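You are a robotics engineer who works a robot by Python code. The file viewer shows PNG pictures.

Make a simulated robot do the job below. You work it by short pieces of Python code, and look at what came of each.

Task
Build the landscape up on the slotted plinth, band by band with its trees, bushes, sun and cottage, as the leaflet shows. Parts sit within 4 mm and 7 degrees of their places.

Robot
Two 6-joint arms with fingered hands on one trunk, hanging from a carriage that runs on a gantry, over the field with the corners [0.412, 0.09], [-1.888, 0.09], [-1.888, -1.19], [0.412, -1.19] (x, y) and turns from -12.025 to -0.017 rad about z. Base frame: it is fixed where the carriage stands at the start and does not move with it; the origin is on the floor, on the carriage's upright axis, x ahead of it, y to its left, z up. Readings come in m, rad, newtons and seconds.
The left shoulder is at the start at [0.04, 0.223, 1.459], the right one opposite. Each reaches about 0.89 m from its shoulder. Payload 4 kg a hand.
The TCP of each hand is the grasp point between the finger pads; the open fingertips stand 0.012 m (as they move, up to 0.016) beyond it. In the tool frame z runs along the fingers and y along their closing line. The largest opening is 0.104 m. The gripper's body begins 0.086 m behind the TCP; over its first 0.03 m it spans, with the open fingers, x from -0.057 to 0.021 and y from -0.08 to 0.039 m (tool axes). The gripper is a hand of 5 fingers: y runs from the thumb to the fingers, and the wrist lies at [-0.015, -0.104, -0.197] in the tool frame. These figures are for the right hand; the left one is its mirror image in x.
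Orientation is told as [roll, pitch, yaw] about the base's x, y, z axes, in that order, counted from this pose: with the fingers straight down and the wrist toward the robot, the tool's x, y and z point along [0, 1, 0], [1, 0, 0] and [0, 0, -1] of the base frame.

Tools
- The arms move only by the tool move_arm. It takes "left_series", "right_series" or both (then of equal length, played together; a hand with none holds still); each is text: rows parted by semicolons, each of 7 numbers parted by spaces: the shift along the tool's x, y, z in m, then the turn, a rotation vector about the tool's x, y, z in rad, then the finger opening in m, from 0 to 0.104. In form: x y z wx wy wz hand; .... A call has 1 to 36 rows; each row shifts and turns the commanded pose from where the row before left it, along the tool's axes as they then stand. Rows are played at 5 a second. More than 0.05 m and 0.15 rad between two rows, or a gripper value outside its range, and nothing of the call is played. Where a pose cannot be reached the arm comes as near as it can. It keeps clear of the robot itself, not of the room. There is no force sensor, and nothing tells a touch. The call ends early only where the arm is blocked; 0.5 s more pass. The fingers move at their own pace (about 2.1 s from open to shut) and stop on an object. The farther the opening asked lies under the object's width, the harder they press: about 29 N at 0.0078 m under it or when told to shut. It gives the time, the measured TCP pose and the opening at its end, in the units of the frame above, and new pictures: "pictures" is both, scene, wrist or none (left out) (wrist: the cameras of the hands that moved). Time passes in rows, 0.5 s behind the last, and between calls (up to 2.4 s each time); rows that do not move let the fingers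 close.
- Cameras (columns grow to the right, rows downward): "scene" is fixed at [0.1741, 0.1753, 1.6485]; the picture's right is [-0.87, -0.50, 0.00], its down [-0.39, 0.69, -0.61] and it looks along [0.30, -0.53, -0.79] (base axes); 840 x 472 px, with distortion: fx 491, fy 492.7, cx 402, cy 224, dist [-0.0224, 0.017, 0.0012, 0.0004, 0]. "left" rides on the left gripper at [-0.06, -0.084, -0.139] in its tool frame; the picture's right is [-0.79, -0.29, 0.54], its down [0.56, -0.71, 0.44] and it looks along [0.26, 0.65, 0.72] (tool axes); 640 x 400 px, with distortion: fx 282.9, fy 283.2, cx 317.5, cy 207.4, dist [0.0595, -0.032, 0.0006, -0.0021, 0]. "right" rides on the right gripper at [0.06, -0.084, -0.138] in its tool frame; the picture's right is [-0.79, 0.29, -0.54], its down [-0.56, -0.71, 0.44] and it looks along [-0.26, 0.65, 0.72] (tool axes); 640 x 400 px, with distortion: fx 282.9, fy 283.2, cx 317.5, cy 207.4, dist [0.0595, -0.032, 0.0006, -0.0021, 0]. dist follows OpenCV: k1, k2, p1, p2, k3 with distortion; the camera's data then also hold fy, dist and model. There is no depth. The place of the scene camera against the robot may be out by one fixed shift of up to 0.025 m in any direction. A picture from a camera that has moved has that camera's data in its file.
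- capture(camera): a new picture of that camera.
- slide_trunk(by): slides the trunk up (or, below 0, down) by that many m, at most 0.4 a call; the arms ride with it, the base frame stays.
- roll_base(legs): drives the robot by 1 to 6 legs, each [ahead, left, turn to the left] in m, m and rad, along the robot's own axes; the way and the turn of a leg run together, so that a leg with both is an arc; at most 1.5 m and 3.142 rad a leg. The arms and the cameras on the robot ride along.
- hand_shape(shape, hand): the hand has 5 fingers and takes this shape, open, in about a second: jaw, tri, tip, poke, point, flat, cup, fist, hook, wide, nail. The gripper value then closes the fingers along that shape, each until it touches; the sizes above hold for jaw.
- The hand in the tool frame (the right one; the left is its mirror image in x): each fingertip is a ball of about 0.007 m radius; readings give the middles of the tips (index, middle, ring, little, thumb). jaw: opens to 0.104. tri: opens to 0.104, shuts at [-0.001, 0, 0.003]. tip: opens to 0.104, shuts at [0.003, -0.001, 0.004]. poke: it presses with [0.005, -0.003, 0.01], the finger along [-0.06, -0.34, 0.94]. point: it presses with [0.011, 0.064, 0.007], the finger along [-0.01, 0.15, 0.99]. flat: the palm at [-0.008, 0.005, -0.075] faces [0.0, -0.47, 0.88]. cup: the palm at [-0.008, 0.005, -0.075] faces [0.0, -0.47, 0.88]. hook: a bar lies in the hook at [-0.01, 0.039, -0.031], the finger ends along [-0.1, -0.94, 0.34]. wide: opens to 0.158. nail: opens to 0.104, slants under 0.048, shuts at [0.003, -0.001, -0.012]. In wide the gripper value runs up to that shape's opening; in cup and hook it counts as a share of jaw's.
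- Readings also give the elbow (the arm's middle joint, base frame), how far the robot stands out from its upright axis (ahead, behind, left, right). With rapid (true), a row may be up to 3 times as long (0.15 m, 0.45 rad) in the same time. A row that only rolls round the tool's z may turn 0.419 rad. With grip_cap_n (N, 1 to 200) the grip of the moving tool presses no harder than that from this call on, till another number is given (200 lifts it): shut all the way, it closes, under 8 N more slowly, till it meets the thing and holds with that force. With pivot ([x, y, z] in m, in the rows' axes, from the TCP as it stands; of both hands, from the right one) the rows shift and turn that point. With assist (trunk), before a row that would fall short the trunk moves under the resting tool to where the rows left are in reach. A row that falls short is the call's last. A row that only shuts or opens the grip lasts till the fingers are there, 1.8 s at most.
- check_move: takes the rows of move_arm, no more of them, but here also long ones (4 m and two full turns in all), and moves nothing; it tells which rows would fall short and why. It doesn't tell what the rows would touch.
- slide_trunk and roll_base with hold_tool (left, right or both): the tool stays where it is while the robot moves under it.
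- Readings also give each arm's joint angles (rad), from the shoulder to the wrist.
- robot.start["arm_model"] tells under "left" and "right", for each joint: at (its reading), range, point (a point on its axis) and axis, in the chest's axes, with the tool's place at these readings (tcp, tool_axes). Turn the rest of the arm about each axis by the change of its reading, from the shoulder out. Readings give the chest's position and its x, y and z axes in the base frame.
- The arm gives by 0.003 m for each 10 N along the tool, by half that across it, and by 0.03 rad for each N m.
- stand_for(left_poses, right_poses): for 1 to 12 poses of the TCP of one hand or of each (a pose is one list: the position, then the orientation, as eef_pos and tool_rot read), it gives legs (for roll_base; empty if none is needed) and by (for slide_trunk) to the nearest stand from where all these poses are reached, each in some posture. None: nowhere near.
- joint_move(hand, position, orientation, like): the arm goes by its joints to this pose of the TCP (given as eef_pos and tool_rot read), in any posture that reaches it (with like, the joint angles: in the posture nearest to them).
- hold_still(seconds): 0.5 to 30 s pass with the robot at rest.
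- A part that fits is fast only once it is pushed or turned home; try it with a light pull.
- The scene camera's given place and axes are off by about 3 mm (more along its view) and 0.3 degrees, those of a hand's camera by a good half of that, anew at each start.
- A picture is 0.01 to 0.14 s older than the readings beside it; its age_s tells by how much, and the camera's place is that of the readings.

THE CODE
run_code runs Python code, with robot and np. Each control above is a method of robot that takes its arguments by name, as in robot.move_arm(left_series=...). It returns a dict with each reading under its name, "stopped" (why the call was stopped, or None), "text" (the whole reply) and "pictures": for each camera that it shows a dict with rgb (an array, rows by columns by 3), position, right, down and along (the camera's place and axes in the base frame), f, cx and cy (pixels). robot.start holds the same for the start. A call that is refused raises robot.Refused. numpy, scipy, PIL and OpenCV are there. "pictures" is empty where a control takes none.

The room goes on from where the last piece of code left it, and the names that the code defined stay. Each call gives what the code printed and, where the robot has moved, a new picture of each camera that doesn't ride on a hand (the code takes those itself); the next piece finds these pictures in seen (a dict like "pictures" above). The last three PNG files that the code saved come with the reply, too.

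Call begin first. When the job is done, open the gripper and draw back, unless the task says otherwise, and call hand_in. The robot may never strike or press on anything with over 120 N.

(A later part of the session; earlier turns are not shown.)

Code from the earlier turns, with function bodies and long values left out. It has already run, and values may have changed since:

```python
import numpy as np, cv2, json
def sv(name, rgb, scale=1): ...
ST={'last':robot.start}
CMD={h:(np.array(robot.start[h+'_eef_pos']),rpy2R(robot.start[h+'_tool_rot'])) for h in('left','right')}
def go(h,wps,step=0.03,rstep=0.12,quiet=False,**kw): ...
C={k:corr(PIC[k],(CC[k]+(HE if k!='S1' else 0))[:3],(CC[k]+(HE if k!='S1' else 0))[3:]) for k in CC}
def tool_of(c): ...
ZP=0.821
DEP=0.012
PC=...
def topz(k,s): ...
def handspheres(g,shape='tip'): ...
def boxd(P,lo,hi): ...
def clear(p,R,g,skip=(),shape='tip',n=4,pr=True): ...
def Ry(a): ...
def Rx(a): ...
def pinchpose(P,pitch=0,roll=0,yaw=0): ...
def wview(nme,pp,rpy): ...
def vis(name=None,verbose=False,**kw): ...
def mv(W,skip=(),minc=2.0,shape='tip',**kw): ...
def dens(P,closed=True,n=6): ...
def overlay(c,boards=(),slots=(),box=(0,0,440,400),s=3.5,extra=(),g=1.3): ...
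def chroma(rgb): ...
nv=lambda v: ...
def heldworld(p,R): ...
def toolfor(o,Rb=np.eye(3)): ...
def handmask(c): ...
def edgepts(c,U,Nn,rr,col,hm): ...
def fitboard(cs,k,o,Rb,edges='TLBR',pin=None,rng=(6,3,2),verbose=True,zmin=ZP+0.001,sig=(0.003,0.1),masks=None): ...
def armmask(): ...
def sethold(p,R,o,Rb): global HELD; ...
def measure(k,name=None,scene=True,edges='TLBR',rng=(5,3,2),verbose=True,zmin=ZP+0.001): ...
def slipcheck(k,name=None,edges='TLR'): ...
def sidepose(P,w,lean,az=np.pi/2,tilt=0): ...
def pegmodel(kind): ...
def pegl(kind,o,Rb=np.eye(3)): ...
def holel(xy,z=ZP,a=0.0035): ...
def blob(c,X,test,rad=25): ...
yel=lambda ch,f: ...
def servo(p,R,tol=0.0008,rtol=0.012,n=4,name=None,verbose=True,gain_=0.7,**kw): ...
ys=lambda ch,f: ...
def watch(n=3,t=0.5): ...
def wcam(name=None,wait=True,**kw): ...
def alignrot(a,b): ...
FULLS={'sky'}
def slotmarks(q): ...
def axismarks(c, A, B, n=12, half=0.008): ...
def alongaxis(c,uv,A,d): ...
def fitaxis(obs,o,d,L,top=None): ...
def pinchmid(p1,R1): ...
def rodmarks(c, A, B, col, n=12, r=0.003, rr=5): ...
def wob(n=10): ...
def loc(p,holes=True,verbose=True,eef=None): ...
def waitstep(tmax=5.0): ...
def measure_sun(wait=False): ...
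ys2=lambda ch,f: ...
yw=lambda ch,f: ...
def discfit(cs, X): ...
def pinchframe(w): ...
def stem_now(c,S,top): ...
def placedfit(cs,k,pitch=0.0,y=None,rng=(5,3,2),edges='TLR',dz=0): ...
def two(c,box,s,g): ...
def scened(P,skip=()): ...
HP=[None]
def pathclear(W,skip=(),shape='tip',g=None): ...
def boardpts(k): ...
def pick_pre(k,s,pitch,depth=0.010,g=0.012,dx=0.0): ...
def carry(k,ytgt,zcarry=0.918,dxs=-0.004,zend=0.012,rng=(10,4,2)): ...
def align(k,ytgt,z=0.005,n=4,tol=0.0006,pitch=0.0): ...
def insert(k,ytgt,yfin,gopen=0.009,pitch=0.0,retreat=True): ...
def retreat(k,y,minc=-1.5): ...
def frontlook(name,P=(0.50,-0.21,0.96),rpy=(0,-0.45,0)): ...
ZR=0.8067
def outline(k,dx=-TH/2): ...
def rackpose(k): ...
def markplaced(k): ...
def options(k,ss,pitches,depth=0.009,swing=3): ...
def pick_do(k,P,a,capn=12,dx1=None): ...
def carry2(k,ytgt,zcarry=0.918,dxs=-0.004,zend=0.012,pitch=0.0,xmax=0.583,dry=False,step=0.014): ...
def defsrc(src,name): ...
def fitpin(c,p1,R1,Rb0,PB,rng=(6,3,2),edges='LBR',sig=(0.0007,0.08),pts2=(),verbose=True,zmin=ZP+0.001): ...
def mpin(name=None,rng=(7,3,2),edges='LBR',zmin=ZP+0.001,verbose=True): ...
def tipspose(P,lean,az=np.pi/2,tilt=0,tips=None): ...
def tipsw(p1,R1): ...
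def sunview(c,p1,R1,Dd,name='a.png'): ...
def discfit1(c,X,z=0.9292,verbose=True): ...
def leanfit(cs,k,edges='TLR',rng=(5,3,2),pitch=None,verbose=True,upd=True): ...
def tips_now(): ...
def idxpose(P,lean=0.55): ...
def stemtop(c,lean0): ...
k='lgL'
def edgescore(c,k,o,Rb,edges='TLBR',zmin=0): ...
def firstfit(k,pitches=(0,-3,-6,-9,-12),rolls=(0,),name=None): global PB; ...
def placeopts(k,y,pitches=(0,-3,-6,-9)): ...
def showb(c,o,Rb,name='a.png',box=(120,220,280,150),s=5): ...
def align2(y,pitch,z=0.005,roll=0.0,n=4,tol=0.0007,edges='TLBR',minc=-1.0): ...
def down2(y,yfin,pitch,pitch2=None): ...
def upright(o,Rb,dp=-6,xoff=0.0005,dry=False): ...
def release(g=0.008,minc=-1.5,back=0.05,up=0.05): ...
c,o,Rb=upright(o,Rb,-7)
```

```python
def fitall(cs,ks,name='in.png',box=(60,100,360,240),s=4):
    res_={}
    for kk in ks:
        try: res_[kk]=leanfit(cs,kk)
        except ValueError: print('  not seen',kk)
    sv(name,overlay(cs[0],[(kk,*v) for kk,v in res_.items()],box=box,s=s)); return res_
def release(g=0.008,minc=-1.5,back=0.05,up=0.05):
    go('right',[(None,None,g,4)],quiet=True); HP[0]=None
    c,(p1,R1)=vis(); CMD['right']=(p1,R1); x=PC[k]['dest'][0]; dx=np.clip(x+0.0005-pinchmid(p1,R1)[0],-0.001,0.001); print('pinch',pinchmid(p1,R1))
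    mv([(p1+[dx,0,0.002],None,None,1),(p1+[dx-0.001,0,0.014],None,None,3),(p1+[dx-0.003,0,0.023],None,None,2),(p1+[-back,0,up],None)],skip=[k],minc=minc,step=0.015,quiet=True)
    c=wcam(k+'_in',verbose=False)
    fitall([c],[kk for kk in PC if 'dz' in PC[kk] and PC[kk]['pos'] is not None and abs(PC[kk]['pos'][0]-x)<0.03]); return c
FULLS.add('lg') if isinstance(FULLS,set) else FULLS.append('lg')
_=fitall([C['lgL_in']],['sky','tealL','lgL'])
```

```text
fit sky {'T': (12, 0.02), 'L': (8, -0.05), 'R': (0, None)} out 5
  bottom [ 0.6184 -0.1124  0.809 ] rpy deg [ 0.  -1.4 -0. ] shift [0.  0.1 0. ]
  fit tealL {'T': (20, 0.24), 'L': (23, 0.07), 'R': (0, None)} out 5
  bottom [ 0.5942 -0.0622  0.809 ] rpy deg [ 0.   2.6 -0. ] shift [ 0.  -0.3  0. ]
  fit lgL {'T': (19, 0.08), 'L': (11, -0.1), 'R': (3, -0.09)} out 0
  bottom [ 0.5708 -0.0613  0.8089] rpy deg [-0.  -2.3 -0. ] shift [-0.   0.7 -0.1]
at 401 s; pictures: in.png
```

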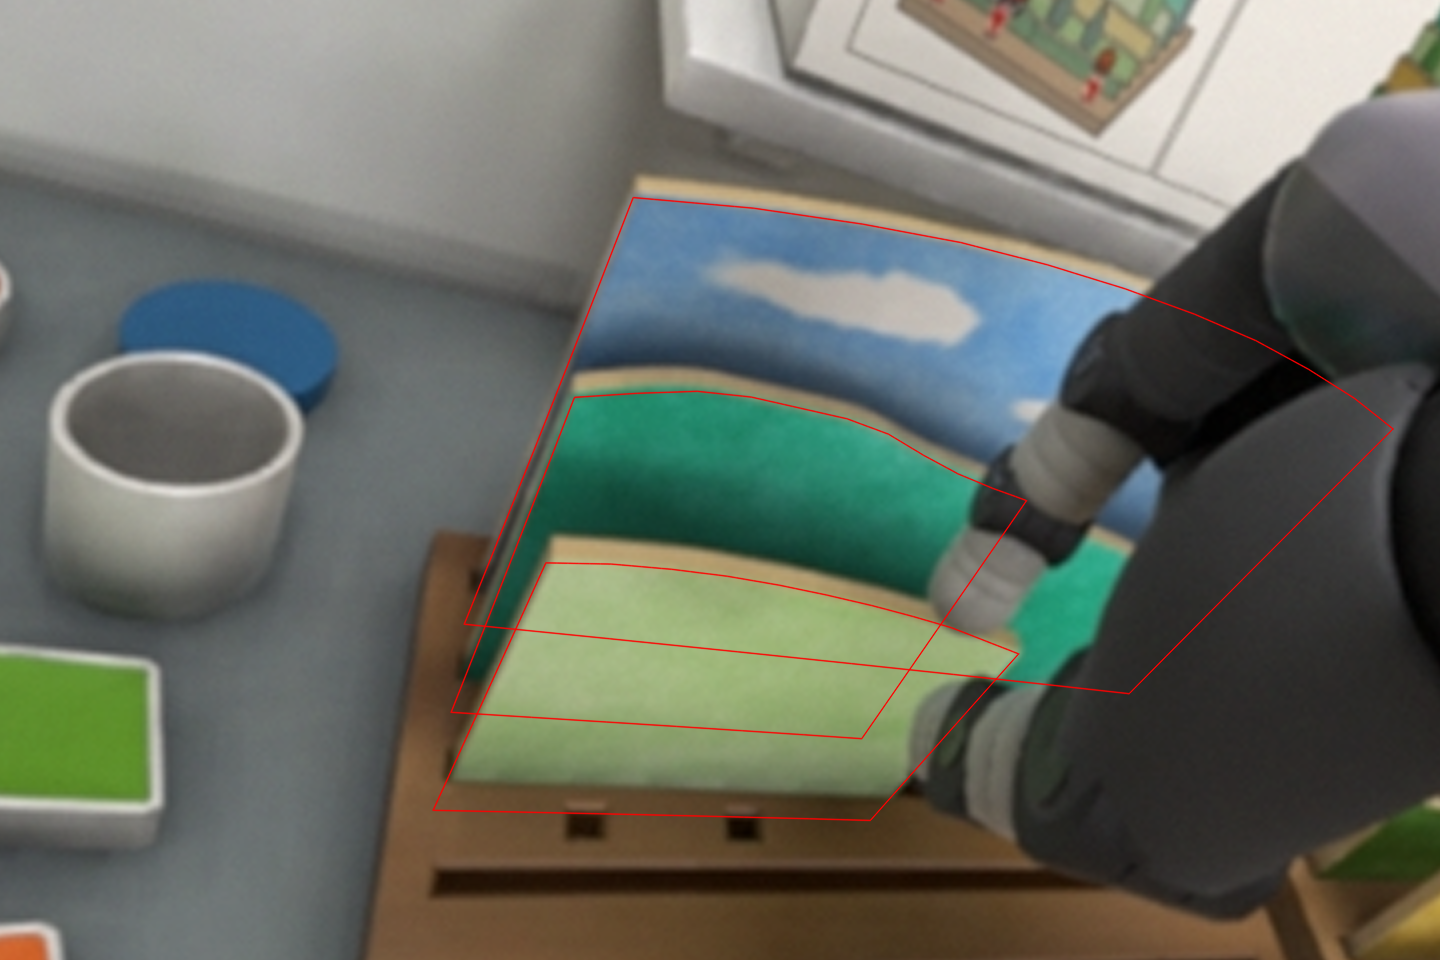

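```python
def pickclear(k,s,pitch,depth,g,dx=0,roll=0,yaw=0):
    v=PC[k]; z=float(topz(k,s))-depth
    return clear(*pinchpose([v['pos'][0]+dx,v['pos'][1]+s,z],np.radians(pitch),np.radians(roll),np.radians(yaw)),g,skip=[k],pr=False)
for s in (0,0.012,0.024):
    for pt in (-5,5,15,25):
        print('lgR',s,pt,[pickclear('lgR',s,pt,0.008,g)[:2] for g in (0.008,-0.002)])
for pt in (-10,-20,-30):
    print('yelL',pt,[pickclear('yelL',0,pt,0.008,g)[:2] for g in (0.008,-0.002)])
```

```text
lgR 0 -5 [[(-6.1, 'yelL', 'thumb0'), (29.4, 'grnR', 'thumb0')], [(-0.8, 'yelL', 'thumb0'), (34.1, 'rack', 'thumb0')]]
lgR 0 5 [[(-2.2, 'yelL', 'thumb0'), (29.5, 'leaflet', 'index2')], [(2.5, 'yelL', 'thumb0'), (29.5, 'leaflet', 'index2')]]
lgR 0 15 [[(0.6, 'yelL', 'thumb0'), (17.2, 'leaflet', 'palm10')], [(5.6, 'yelL', 'thumb0'), (17.2, 'leaflet', 'palm10')]]
lgR 0 25 [[(3.0, 'yelL', 'thumb0'), (5.1, 'ledge', 'palm10')], [(5.1, 'ledge', 'palm10'), (8.0, 'yelL', 'thumb0')]]
lgR 0.012 -5 [[(-5.4, 'yelL', 'thumb0'), (30.3, 'grnR', 'thumb0')], [(-0.3, 'yelL', 'thumb0'), (35.4, 'grnR', 'thumb0')]]
lgR 0.012 5 [[(-2.1, 'yelL', 'thumb0'), (29.5, 'leaflet', 'index2')], [(2.9, 'yelL', 'thumb0'), (29.5, 'leaflet', 'index2')]]
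lgR 0.012 15 [[(0.9, 'yelL', 'thumb0'), (17.1, 'leaflet', 'palm10')], [(5.8, 'yelL', 'thumb0'), (17.1, 'leaflet', 'palm10')]]
lgR 0.012 25 [[(3.1, 'yelL', 'thumb0'), (4.9, 'ledge', 'palm10')], [(4.9, 'ledge', 'palm10'), (8.0, 'yelL', 'thumb0')]]
lgR 0.024 -5 [[(-4.0, 'yelL', 'thumb0'), (31.4, 'grnR', 'thumb0')], [(0.9, 'yelL', 'thumb0'), (36.5, 'grnR', 'thumb0')]]
lgR 0.024 5 [[(-1.0, 'yelL', 'thumb0'), (29.5, 'leaflet', 'index2')], [(3.8, 'yelL', 'thumb0'), (29.5, 'leaflet', 'index2')]]
lgR 0.024 15 [[(1.3, 'yelL', 'thumb0'), (17.1, 'leaflet', 'palm10')], [(6.4, 'yelL', 'thumb0'), (17.1, 'leaflet', 'palm10')]]
lgR 0.024 25 [[(3.1, 'yelL', 'thumb0'), (4.9, 'ledge', 'palm10')], [(4.9, 'ledge', 'palm10'), (6.8, 'leaflet', 'palm10')]]
yelL -10 [[(0.8, 'lgR', 'index0'), (12.5, 'grnR', 'thumb0')], [(4.4, 'lgR', 'index0'), (16.7, 'grnR', 'thumb0')]]
yelL -20 [[(2.4, 'lgR', 'index0'), (11.3, 'grnR', 'thumb0')], [(5.7, 'lgR', 'index0'), (16.2, 'grnR', 'thumb0')]]
yelL -30 [[(3.4, 'lgR', 'index0'), (8.3, 't1', 'wrist0')], [(6.5, 'lgR', 'index0'), (8.3, 't1', 'wrist0')]]
at 401 s; pictures: none, as the robot has not moved
```

```python
def pre2(k,s,pitch,depth=0.009,g=0.008,dx=0.0,roll=0.0):
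    v=PC[k]; P=np.array([v['pos'][0]+dx,v['pos'][1]+s,float(topz(k,s))-depth]); a=np.radians(pitch); ro=np.radians(roll)
    print('grip',P,end=' '); clear(*pinchpose(P,a,ro),g,skip=[k])
    p,R=CMD['right']; zs=max(0.975,p[2]); up=pinchpose([min(P[0],0.575),P[1],zs],a,ro)
    mv([(np.array([min(p[0],0.575),p[1],zs]),None,g),up,pinchpose(P+[0,0,depth+0.02],a,ro)],skip=[],quiet=True)
    c=servo(*pinchpose(P+[0,0,depth+0.012],a,ro),n=2,tol=0.001); p1,R1=tool_of(c)
    o,Rb=fitboard([c],k,*rackpose(k)[1:],edges='TLR',pin=np.array([*PC[k]['pos'],0.813]),rng=(5,3,2),zmin=0.822,sigv=(0.0002,0.001,0.0003,0.001,0.05,0.001))
    print('board at grip height',o+Rb@[0,s,P[2]-ZR],'pinch',pinchmid(p1,R1),'tips',tipsw(p1,R1))
    sv('pre.png',overlay(c,[(k,o,Rb)],box=(130,215,280,150),s=4)); return P,a
k='lgR'
P,a=pre2(k,0.004,9,depth=0.009,g=0.008,dx=0.0008)
```

```text
grip [ 0.576  -0.4167  0.8636] [(-0.6, 'yelL', 'thumb0'), (24.2, 'leaflet', 'index2'), (24.5, 'ledge', 'index2'), (31.5, 'grnR', 'thumb0')]
path clearance (13.3, 'yelL', 'thumb0')
 servo 0 err mm [0.2 0.5 0.7] mrad [ 0.2 -3.8  1.6]
  fit lgR {'T': (10, -0.03), 'L': (16, 0.05), 'R': (0, None)} out 1
  bottom [ 0.5751 -0.4228  0.8067] rpy deg [0. 0. 0.] shift [-0.1 -2.1  0. ]
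board at grip height [ 0.5751 -0.4188  0.8636] pinch [ 0.5764 -0.4155  0.8853] tips [[ 0.5874 -0.4177  0.8838]
 [ 0.5654 -0.4134  0.8868]]
at 406 s; pictures: scene, pre.png
```

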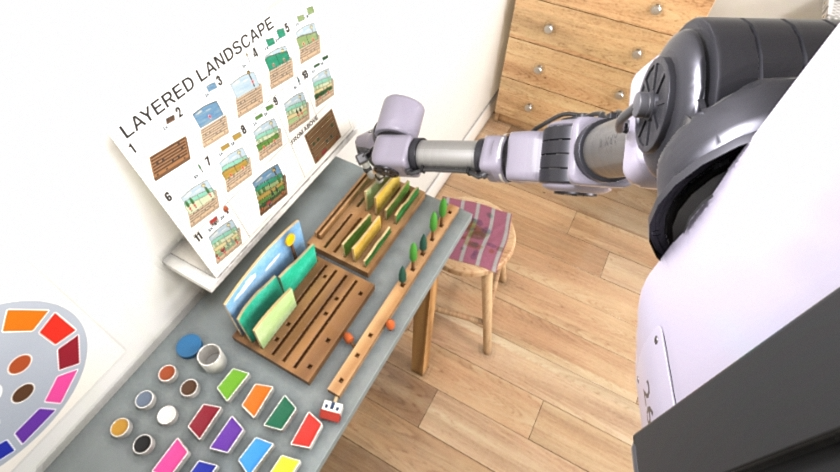

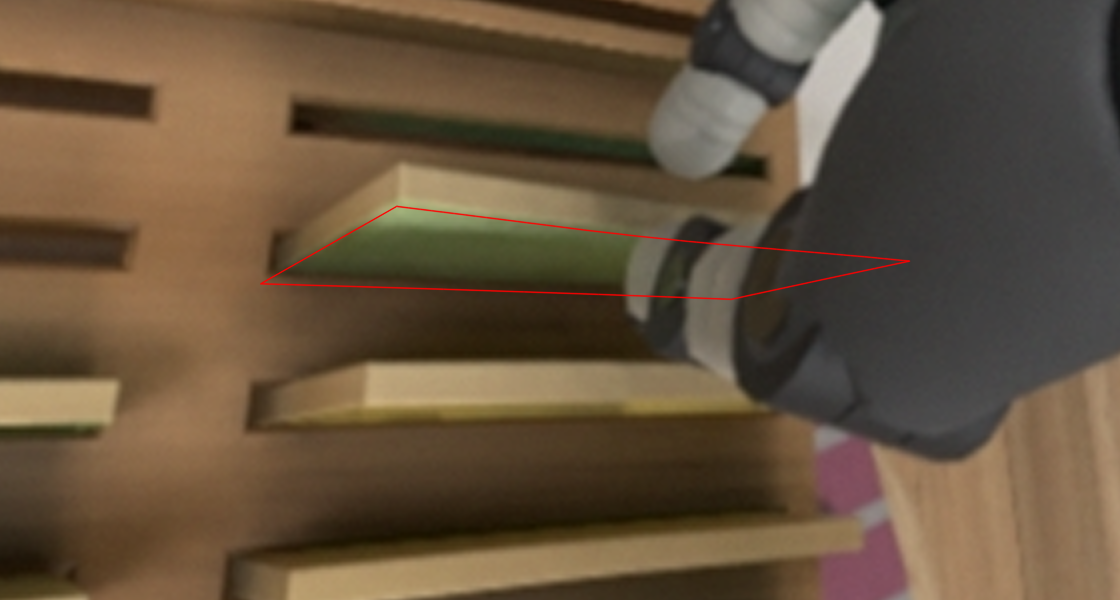

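```python
PC['lgR']['pos'][1]=-0.4222
P=np.array([0.5751,-0.4185,0.8636])
mv([pinchpose(P+[0,0,0.018],a)+(None,2)],quiet=True,minc=0)
def pick2(k,P,a,capn=12,roll=0.0,minc=-2.5):
    ro=np.radians(roll)
    mv([pinchpose(P,a,ro)+(None,5)],skip=[k],step=0.005,minc=minc,quiet=True); c,(p1,R1)=vis(); print('lag',np.round((p1-CMD['right'][0])*1000,1),'tips',tipsw(p1,R1))
    if (p1-CMD['right'][0])[2]>0.0025:
        sv('pick.png',overlay(c,[rackpose(k)],box=(130,215,280,150),s=4)); raise RuntimeError('held up')
    r=go('right',[(None,None,0.0,4)],grip_cap_n=capn,quiet=True); c,(p1,R1)=vis(); CMD['right']=(p1,R1); r=ST['last']; print(r['right_opening'],r['right_fingertips'][0],r['right_fingertips'][4],'pinch',pinchmid(p1,R1))
    foot=np.array([*PC[k]['pos'],ZR if 'dz' not in PC[k] else ZP-DEP]); pm=pinchmid(p1,R1); Rb=Ry(np.clip((pm[0]-0.0003-foot[0])/(pm[2]-0.813),-0.07,0.07)); sethold(p1,R1,foot,Rb)
    im0=overlay(c,[(k,foot,Rb)],box=(130,215,280,150),s=4)
    dxx=np.clip(foot[0]-pm[0],-0.002,0.002)
    go('right',[(p1+[dxx,0,0.002],None,None,2),(p1+[dxx,0,0.012],None,None,4),(p1+[dxx,0,0.026],None,None,4)],quiet=True)
    c,(p1,R1)=vis(); print('lag',np.round((p1-CMD['right'][0])*1000,1)); CMD['right']=(p1,R1); o,Rb=heldworld(p1,R1); r=ST['last']; print(r['right_opening'],r['right_fingertips'][0],r['right_fingertips'][4])
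    sv('pick.png',np.vstack([im0,overlay(c,[(k,o,Rb)],box=(130,215,280,150),s=4)]))
pick2(k,P,a)
```

```text
path clearance (4.7, 'lgR', 'thumb0')
path clearance (-1.4, 'yelL', 'thumb0')
lag [0.4 0.  0. ] tips [[ 0.5867 -0.42    0.862 ]
 [ 0.5647 -0.4156  0.8652]]
0.0056 [0.0059, 0.0072, 0.0026] [-0.0009, -0.0067, 0.0017] pinch [ 0.5768 -0.4188  0.8646]
lag [ 0.3 -1.1 -1.1]
0.0055 [0.0059, 0.0072, 0.0026] [-0.0001, -0.0071, 0.0027]
at 414 s; pictures: scene, pick.png
```

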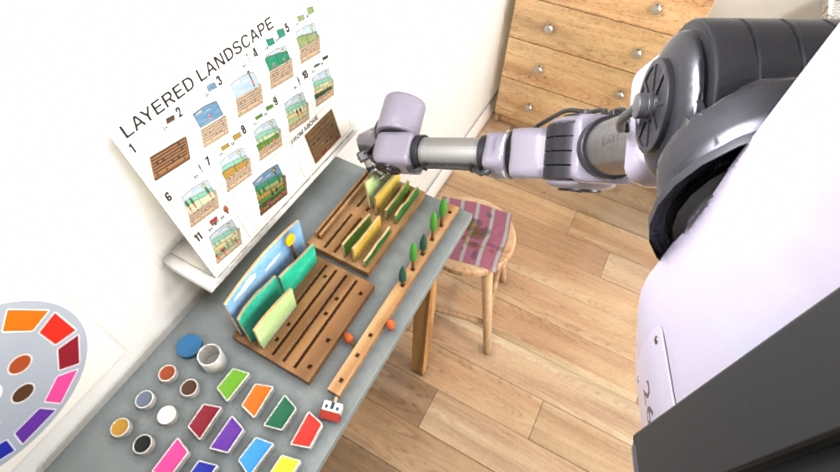

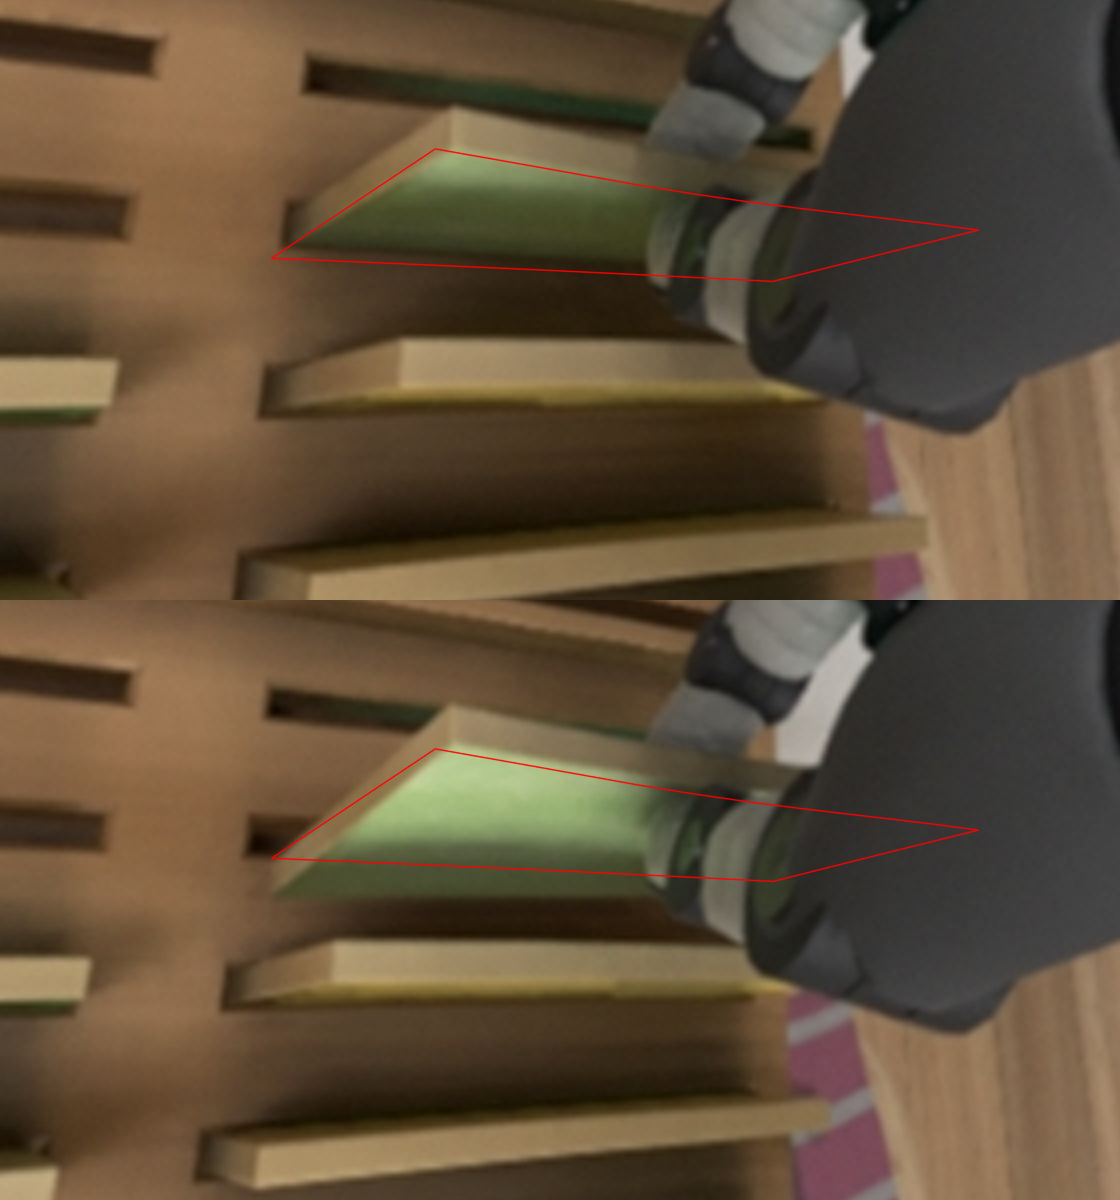

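```python
c,o,Rb=firstfit(k,pitches=(-2,1,4,7))
print('tealR as is'); placeopts(k,-0.162)
l0=PC['tealR']['lean']; PC['tealR']['lean']=0.045; print('tealR back'); placeopts(k,-0.162); PC['tealR']['lean']=l0
```

```text
fit lgR {'T': (7, 0.1), 'L': (21, -0.01), 'B': (18, -0.01), 'R': (0, None)} out 1
  bottom [ 0.5691 -0.4235  0.8323] rpy deg [0.9 6.7 2. ] shift [ 0. -0.  0.]
score 34 pinch in board [0.     0.0038 0.0575] -> [-0.0001  0.0048  0.0571]
tealR as is
0 [((-2.7, 'tealR', 'index0'), -5.7), ((-4.8, 'tealR', 'index1'), -7.9), ((-7.0, 'tealR', 'index1'), -8.7)]
-3 [((0.9, 'tealR', 'index0'), -2.7), ((-1.2, 'tealR', 'index1'), -5.1), ((-3.7, 'tealR', 'index1'), -6.8)]
-6 [((4.6, 'tealR', 'index0'), 0.7), ((2.4, 'tealR', 'index1'), -1.2), ((0.3, 'tealR', 'index1'), -2.6)]
-9 [((8.2, 'tealR', 'index0'), 4.3), ((6.3, 'tealR', 'index1'), 2.7), ((4.6, 'tealR', 'index1'), 1.6)]
tealR back
0 [((-0.1, 'sun', 'index2'), -2.1), ((-1.4, 'sun', 'index2'), -2.8), ((-2.5, 'sun', 'index2'), -4.7)]
-3 [((5.8, 'sun', 'index2'), 3.4), ((4.5, 'tealR', 'index1'), 1.3), ((2.1, 'tealR', 'index1'), -1.0)]
-6 [((11.2, 'tealR', 'index0'), 7.1), ((8.7, 'tealR', 'index1'), 5.2), ((6.6, 'tealR', 'index1'), 3.4)]
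-9 [((14.9, 'tealR', 'index0'), 10.8), ((12.9, 'tealR', 'index1'), 9.2), ((11.1, 'tealR', 'index1'), 7.9)]
at 415 s; pictures: scene, a.png
```

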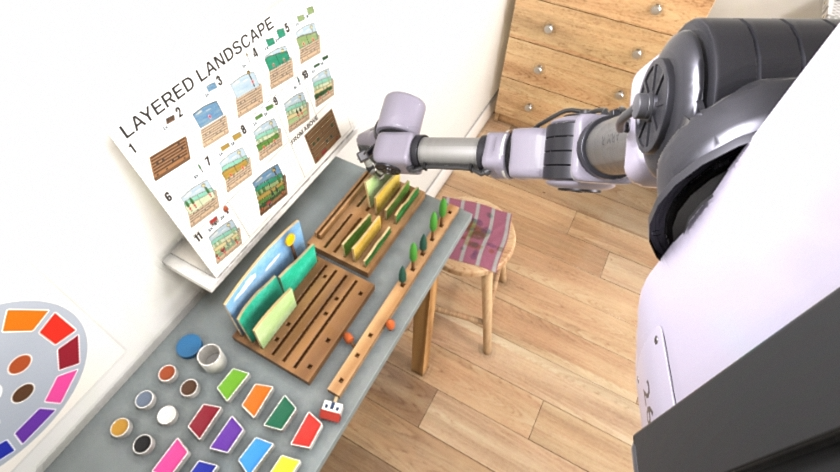

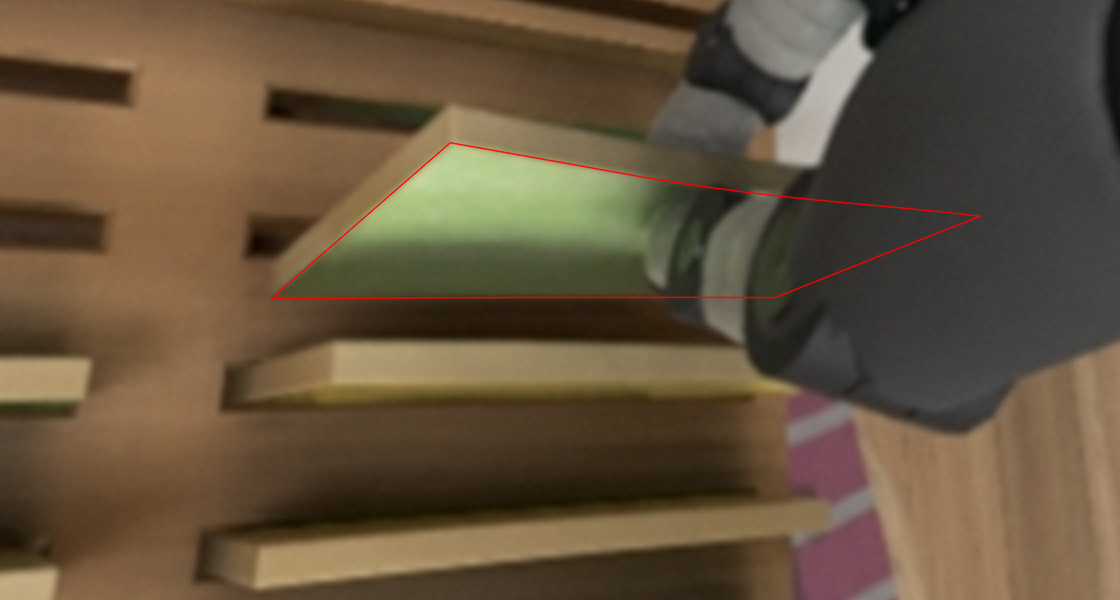

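```python
W=carry2(k,-0.166,pitch=np.radians(-6),dxs=-0.003,zend=0.012,dry=True)
carry2(k,-0.166,pitch=np.radians(-6),dxs=-0.003,zend=0.012)
c,o,Rb=align2(-0.1645,-6,z=0.006,tol=0.0009,n=3)
```

```text
0 (11.2, 'yelL', 'held')
1 (11.2, 'yelL', 'held')
2 (11.2, 'yelL', 'held')
3 (2.2, 'lgL', 'held')
path clearance (2.2, 'lgL', 'held')
  BL [ 0.5684 -0.114   0.8356] BR [ 0.564  -0.2133  0.8331] lag [-0.4  0.7  1.6] thumb [-0.0001, -0.0071, 0.0027]
  err mm [-4.4  0.8  7.3] deg [ 1.4  0.8 -2.5]
  clearance (0.3, 'lgL', 'held')
  BL [ 0.5694 -0.1144  0.8266] BR [ 0.571  -0.2138  0.8269] lag [-0.1  1.  -0.3] thumb [-0.0001, -0.0071, 0.0027]
  err mm [-0.4  0.4 -0.3] deg [-0.2  0.1  0.9]
  clearance (0.4, 'lgL', 'held')
  BL [ 0.5702 -0.1156  0.8264] BR [ 0.5712 -0.215   0.8266] lag [ 0.2 -0.8 -0.5] thumb [-0.0001, -0.0071, 0.0027]
  err mm [ 0.1 -0.8 -0.5] deg [-0.1  0.2  0.5]
at 425 s; pictures: scene, a.png
```

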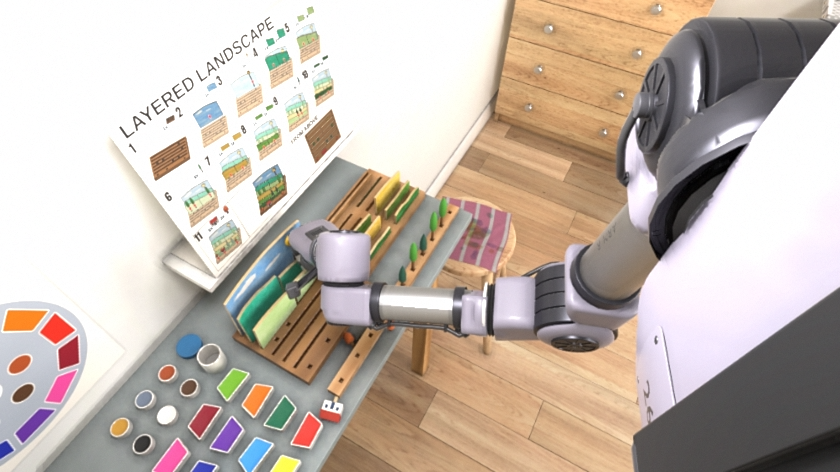

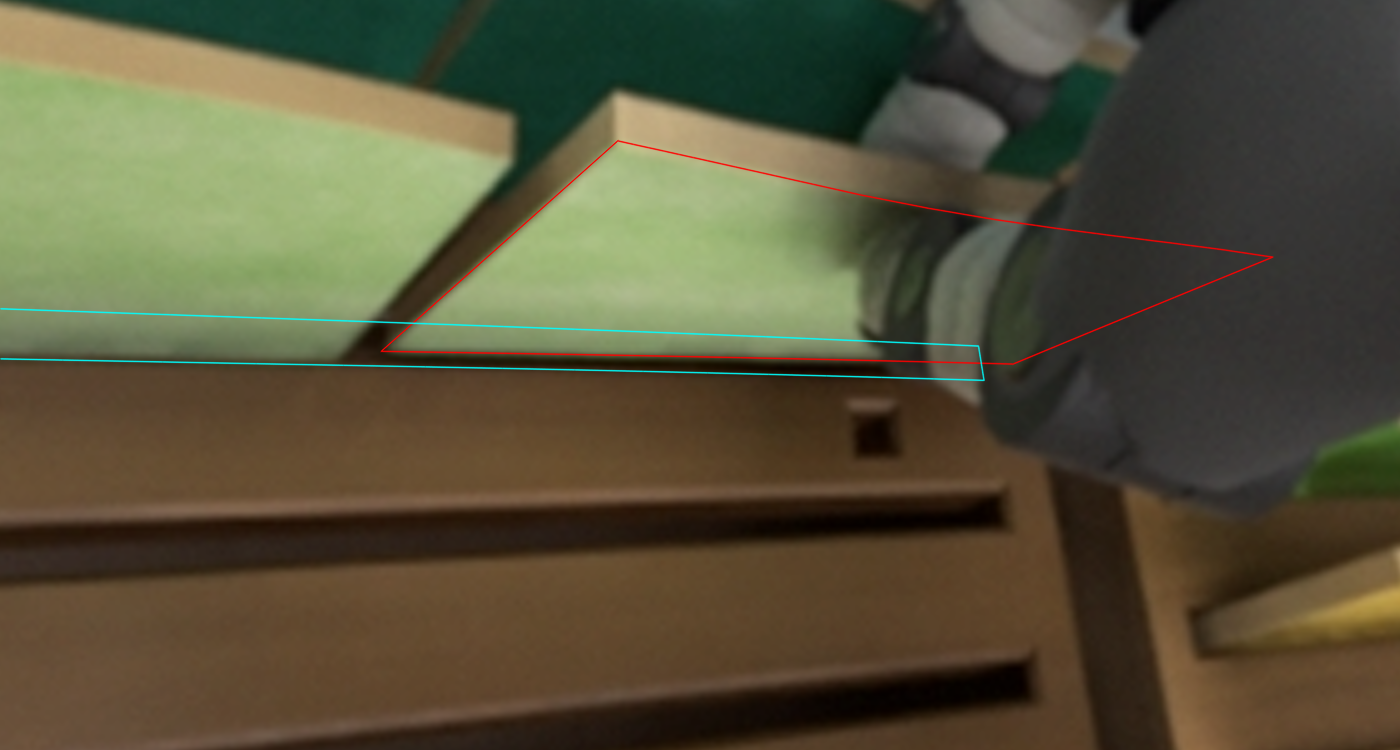

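```python
go('right',[toolfor([0.5705,-0.1617,ZP+0.0045],Ry(np.radians(-6)))+(None,3)],quiet=True)
c,o,Rb=down2(-0.1617,-0.162,-5.5,-3.8)
```

```text
fit lgR {'T': (5, -0.13), 'L': (5, -0.0), 'R': (0, None)} out 1
  bottom [ 0.5712 -0.1611  0.8177] rpy deg [ 0.4 -6.2 -0.1] shift [0.1 0.1 0.2]
  lag [-0.1  0.   1.5] slip [0.7 0.5 0.2]
  fit lgR {'T': (6, -0.01), 'L': (1, -0.0), 'R': (0, None)} out 0
  bottom [ 0.5714 -0.1618  0.8102] rpy deg [ 0.  -3.5  0.1] shift [0.2 0.  0.6]
  lag [0.9 0.1 1.1] slip [-0.2 -0.2  0.6]
at 429 s; pictures: scene, a.png
```

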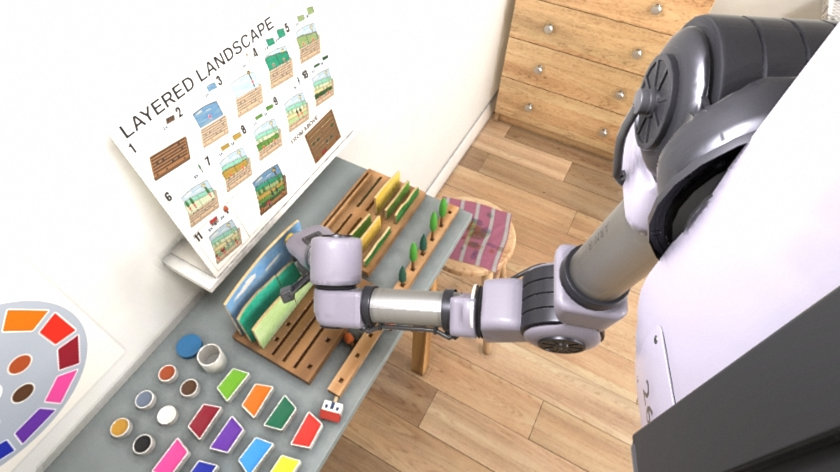

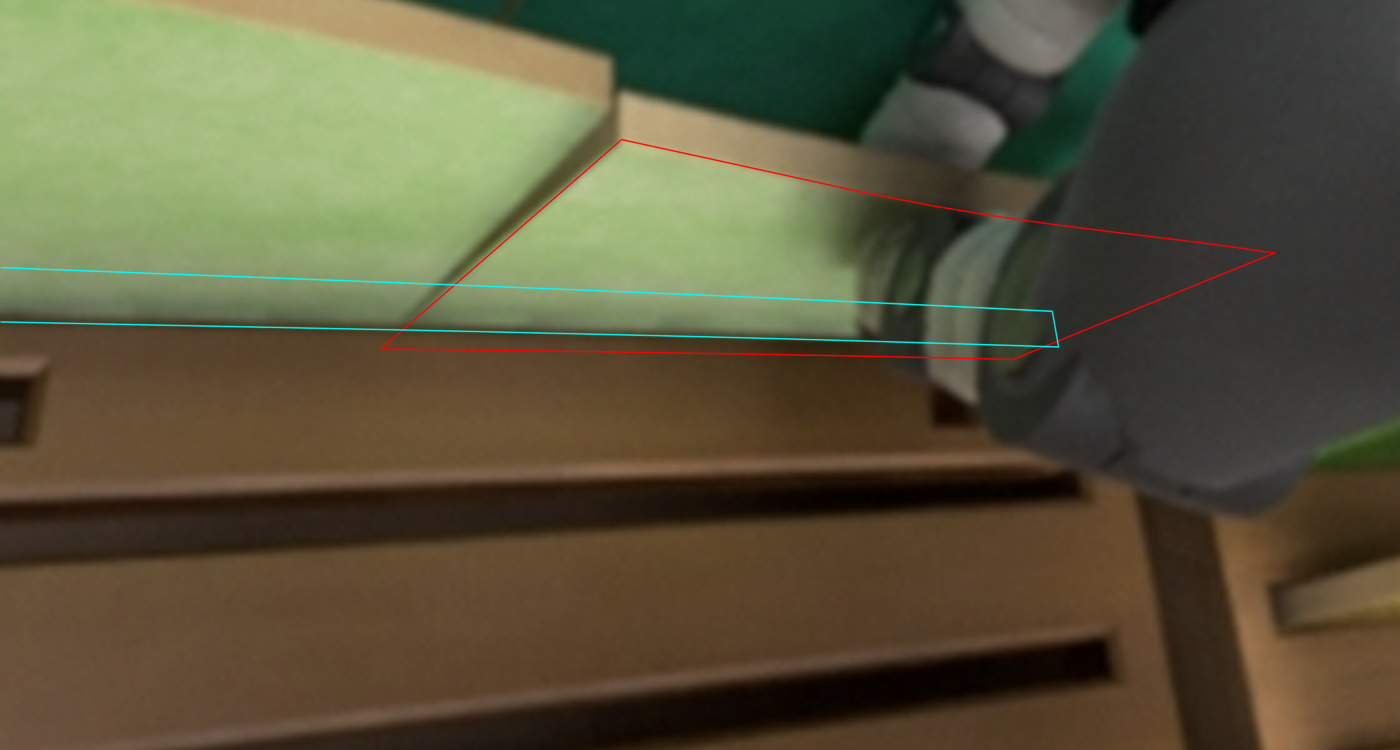

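```python
leanfit([c],'lgL',edges='TR')
sethold(*CMD['right'],o,Rb)
def upright(o,Rb,dp=-6,xoff=0.0005,dry=False,dz=-0.0002):
    p1,R1=CMD['right']; pm=pinchmid(p1,R1); zb=(Rb.T@(pm-o))[2]; dx=PC[k]['dest'][0]+xoff-(o+Rb@[0,0,zb])[0]
    Rd=Ry(np.radians(dp)); R2=Rd@R1; p2=pm+[dx,0,dz]-Rd@(pm-p1)
    print('dx',round(dx*1000,1),clear(p2,R2,-0.002,skip=[k],pr=False)[:2],clear(p2,R2,0.008,skip=[k],pr=False)[:2])
    if dry: return
    go('right',[(p2,R2,None,6)],quiet=True); c,(p1,R1)=vis(); print('lag',np.round((p1-p2)*1000,1)); CMD['right']=(p1,R1)
    PC[k]['pos']=np.array([PC[k]['dest'][0],o[1]]); markplaced(k); o,Rb=leanfit([c],k,pitch=0.0); showb(c,o,Rb); return c,o,Rb
c,o,Rb=upright(o,Rb,-13,xoff=0.0005,dz=-0.001)
```

```text
fit lgL {'T': (18, -0.03), 'R': (6, 0.04)} out 3
  bottom [ 0.5707 -0.0616  0.809 ] rpy deg [-0.  -0.7  0. ] shift [ 0.   0.4 -0. ]
dx 3.2 [(-0.6, 'tealR', 'index1'), (15.6, 'sun', 'middle1')] [(-3.9, 'tealR', 'index1'), (13.0, 'sun', 'index1')]
lag [-0.8  0.1 -1.2]
  fit lgR {'T': (6, 0.02), 'L': (0, None), 'R': (0, None)} out 0
  bottom [ 0.5708 -0.1618  0.809 ] rpy deg [-0.  -1.6 -0. ] shift [-0.  0. -0.]
at 431 s; pictures: scene, a.png
```

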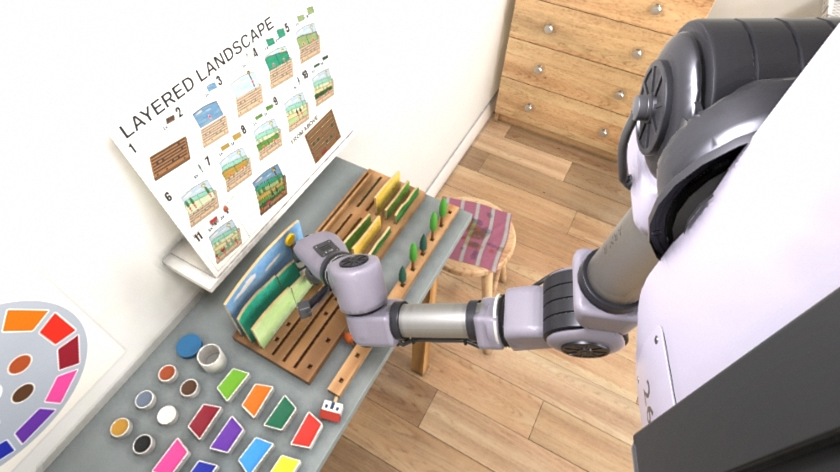

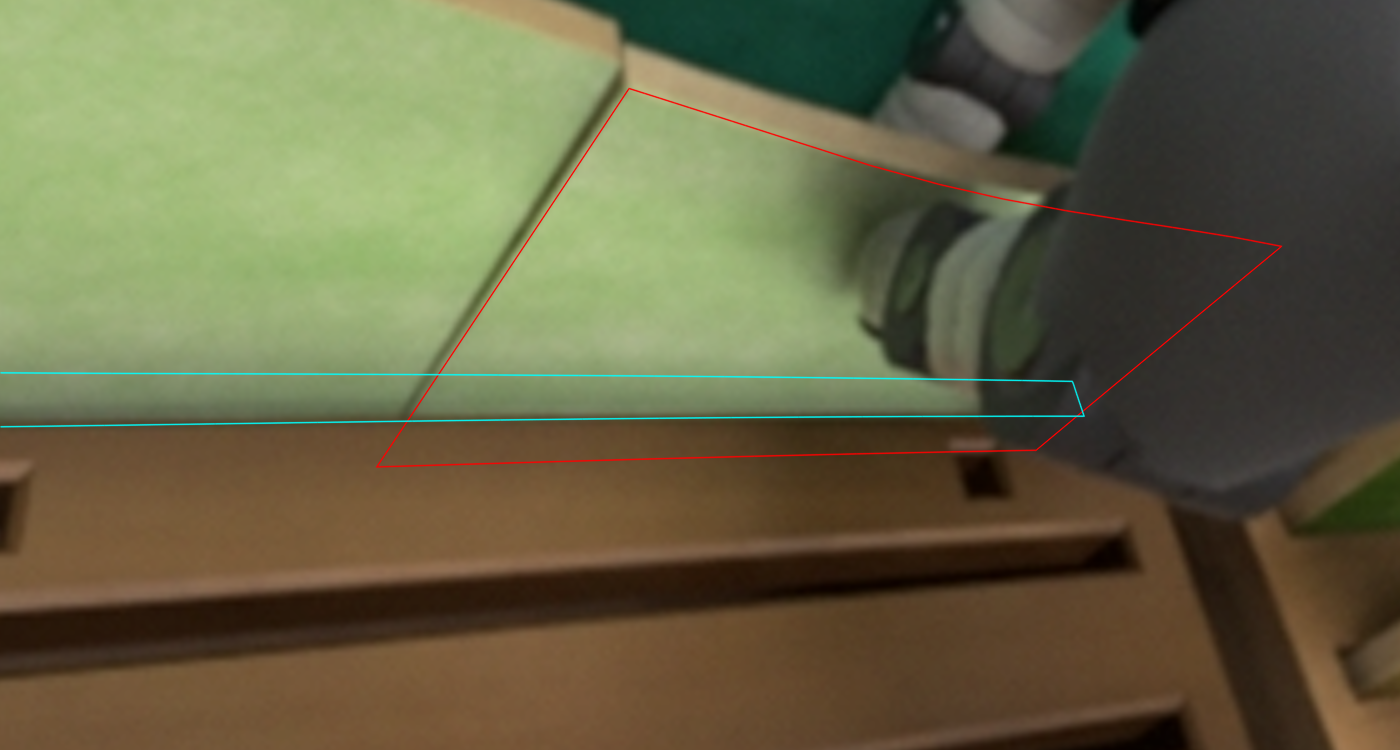

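```python
p,R=CMD['right']; go('right',[(p+[0.002,0,0],None,None,3)],quiet=True)
PC['tealR']['lean']=0.02
c=release(0.008,minc=-3.5)
```

```text
pinch [ 0.5734 -0.1577  0.8631]
path clearance (-1.3, 'tealR', 'index1')
  fit tealL {'T': (11, 0.03), 'L': (0, None), 'R': (10, 0.01)} out 16
  bottom [ 0.5942 -0.0612  0.8091] rpy deg [-0.   2.7  0. ] shift [0.  0.7 0.1]
  fit tealR {'T': (24, 0.01), 'L': (10, 0.02), 'R': (0, None)} out 0
  bottom [ 0.5943 -0.1621  0.809 ] rpy deg [ 0.   0.6 -0. ] shift [-0.   0.1 -0. ]
  fit lgL {'T': (25, 0.04), 'L': (0, None), 'R': (9, -0.01)} out 1
  bottom [ 0.5706 -0.0618  0.809 ] rpy deg [ 0.  -0.1 -0. ] shift [-0.   0.2  0. ]
  fit lgR {'T': (3, 0.23), 'L': (9, -0.05), 'R': (0, None)} out 2
  bottom [ 0.5707 -0.1611  0.8089] rpy deg [-0.  -0.8 -0. ] shift [ 0.   0.8 -0.1]
at 437 s; pictures: scene, in.png
```

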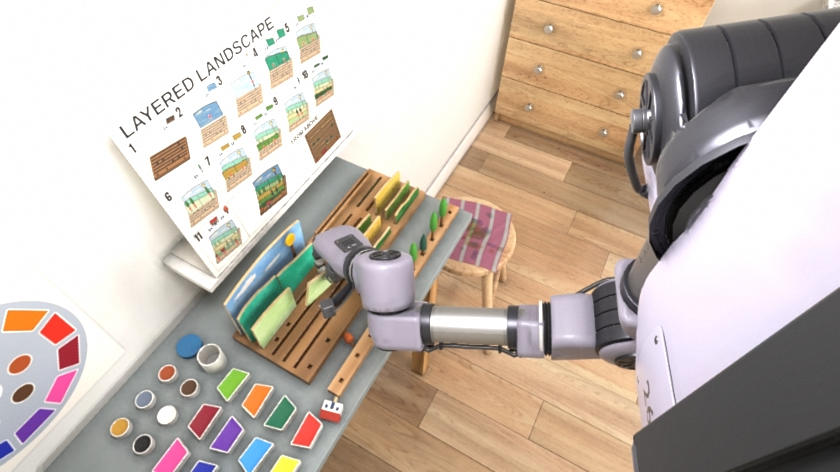

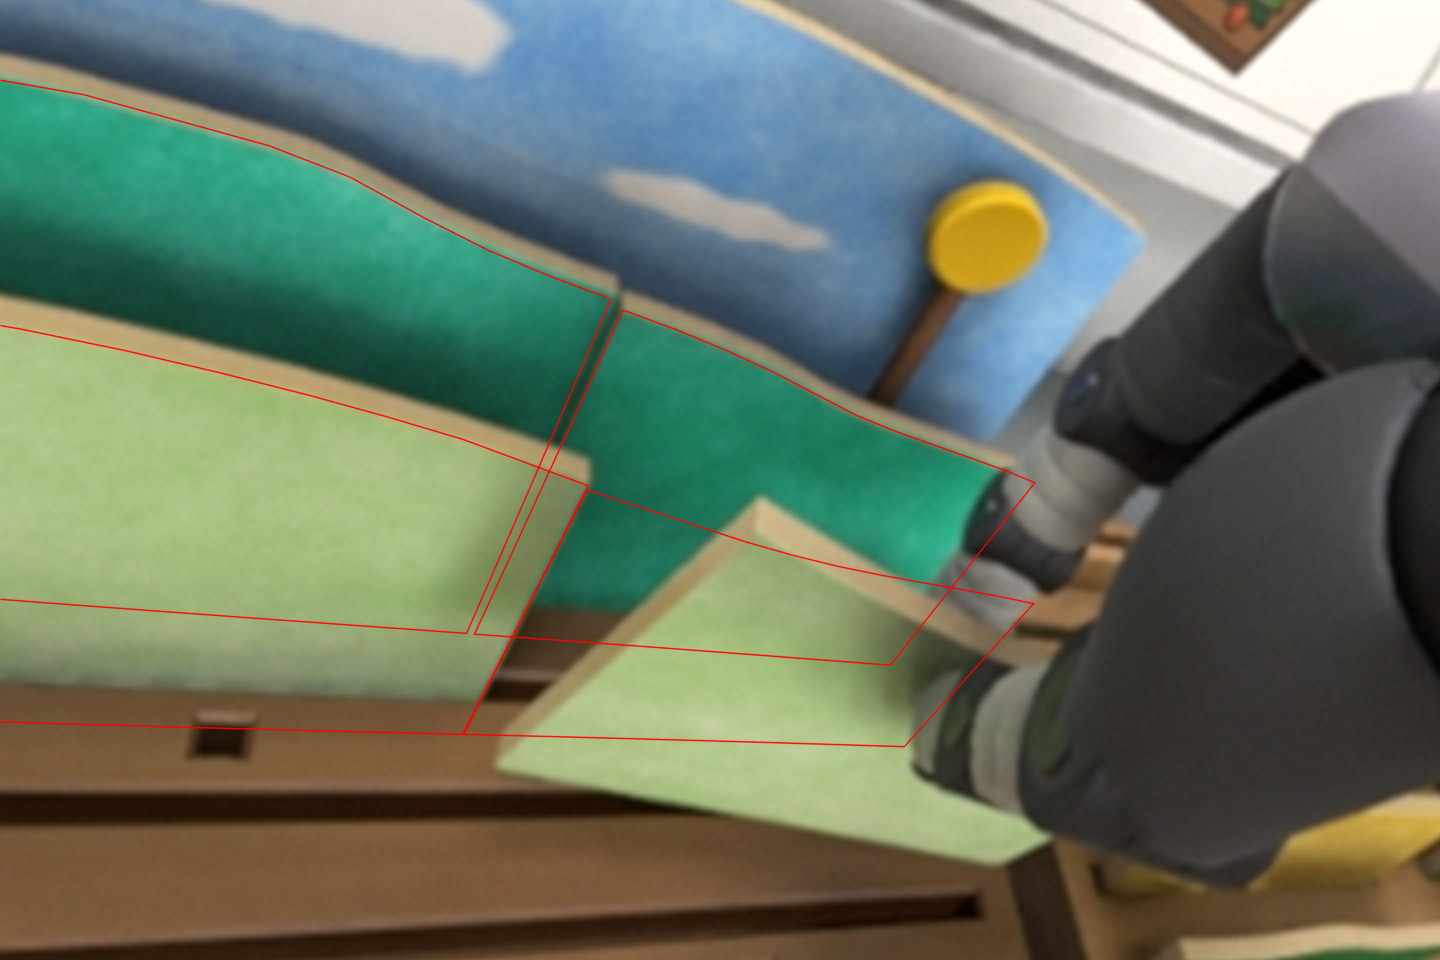

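```python
print(ST['last']['right_opening'],ST['last']['right_fingertips'])
r=go('right',[(None,None,0.0,3)],grip_cap_n=12,quiet=True)
print(r['right_opening'],r['right_fingertips'])
c,(p1,R1)=vis(); CMD['right']=(p1,R1)
sv('a.png',overlay(c,box=(130,200,280,160),s=5))
```

```text
0.0006 [[0.0056, 0.0071, 0.0039], [-0.0105, -0.0036, -0.0487], [-0.0263, -0.0071, -0.0562], [-0.0418, -0.0093, -0.0643], [-0.0001, -0.0103, 0.0037]]
0.0016 [[0.0063, 0.005, 0.0043], [-0.0097, -0.0041, -0.0569], [-0.0276, -0.0059, -0.0648], [-0.043, -0.0087, -0.0699], [-0.0019, -0.007, 0.0012]]
at 438 s; pictures: scene, a.png
```

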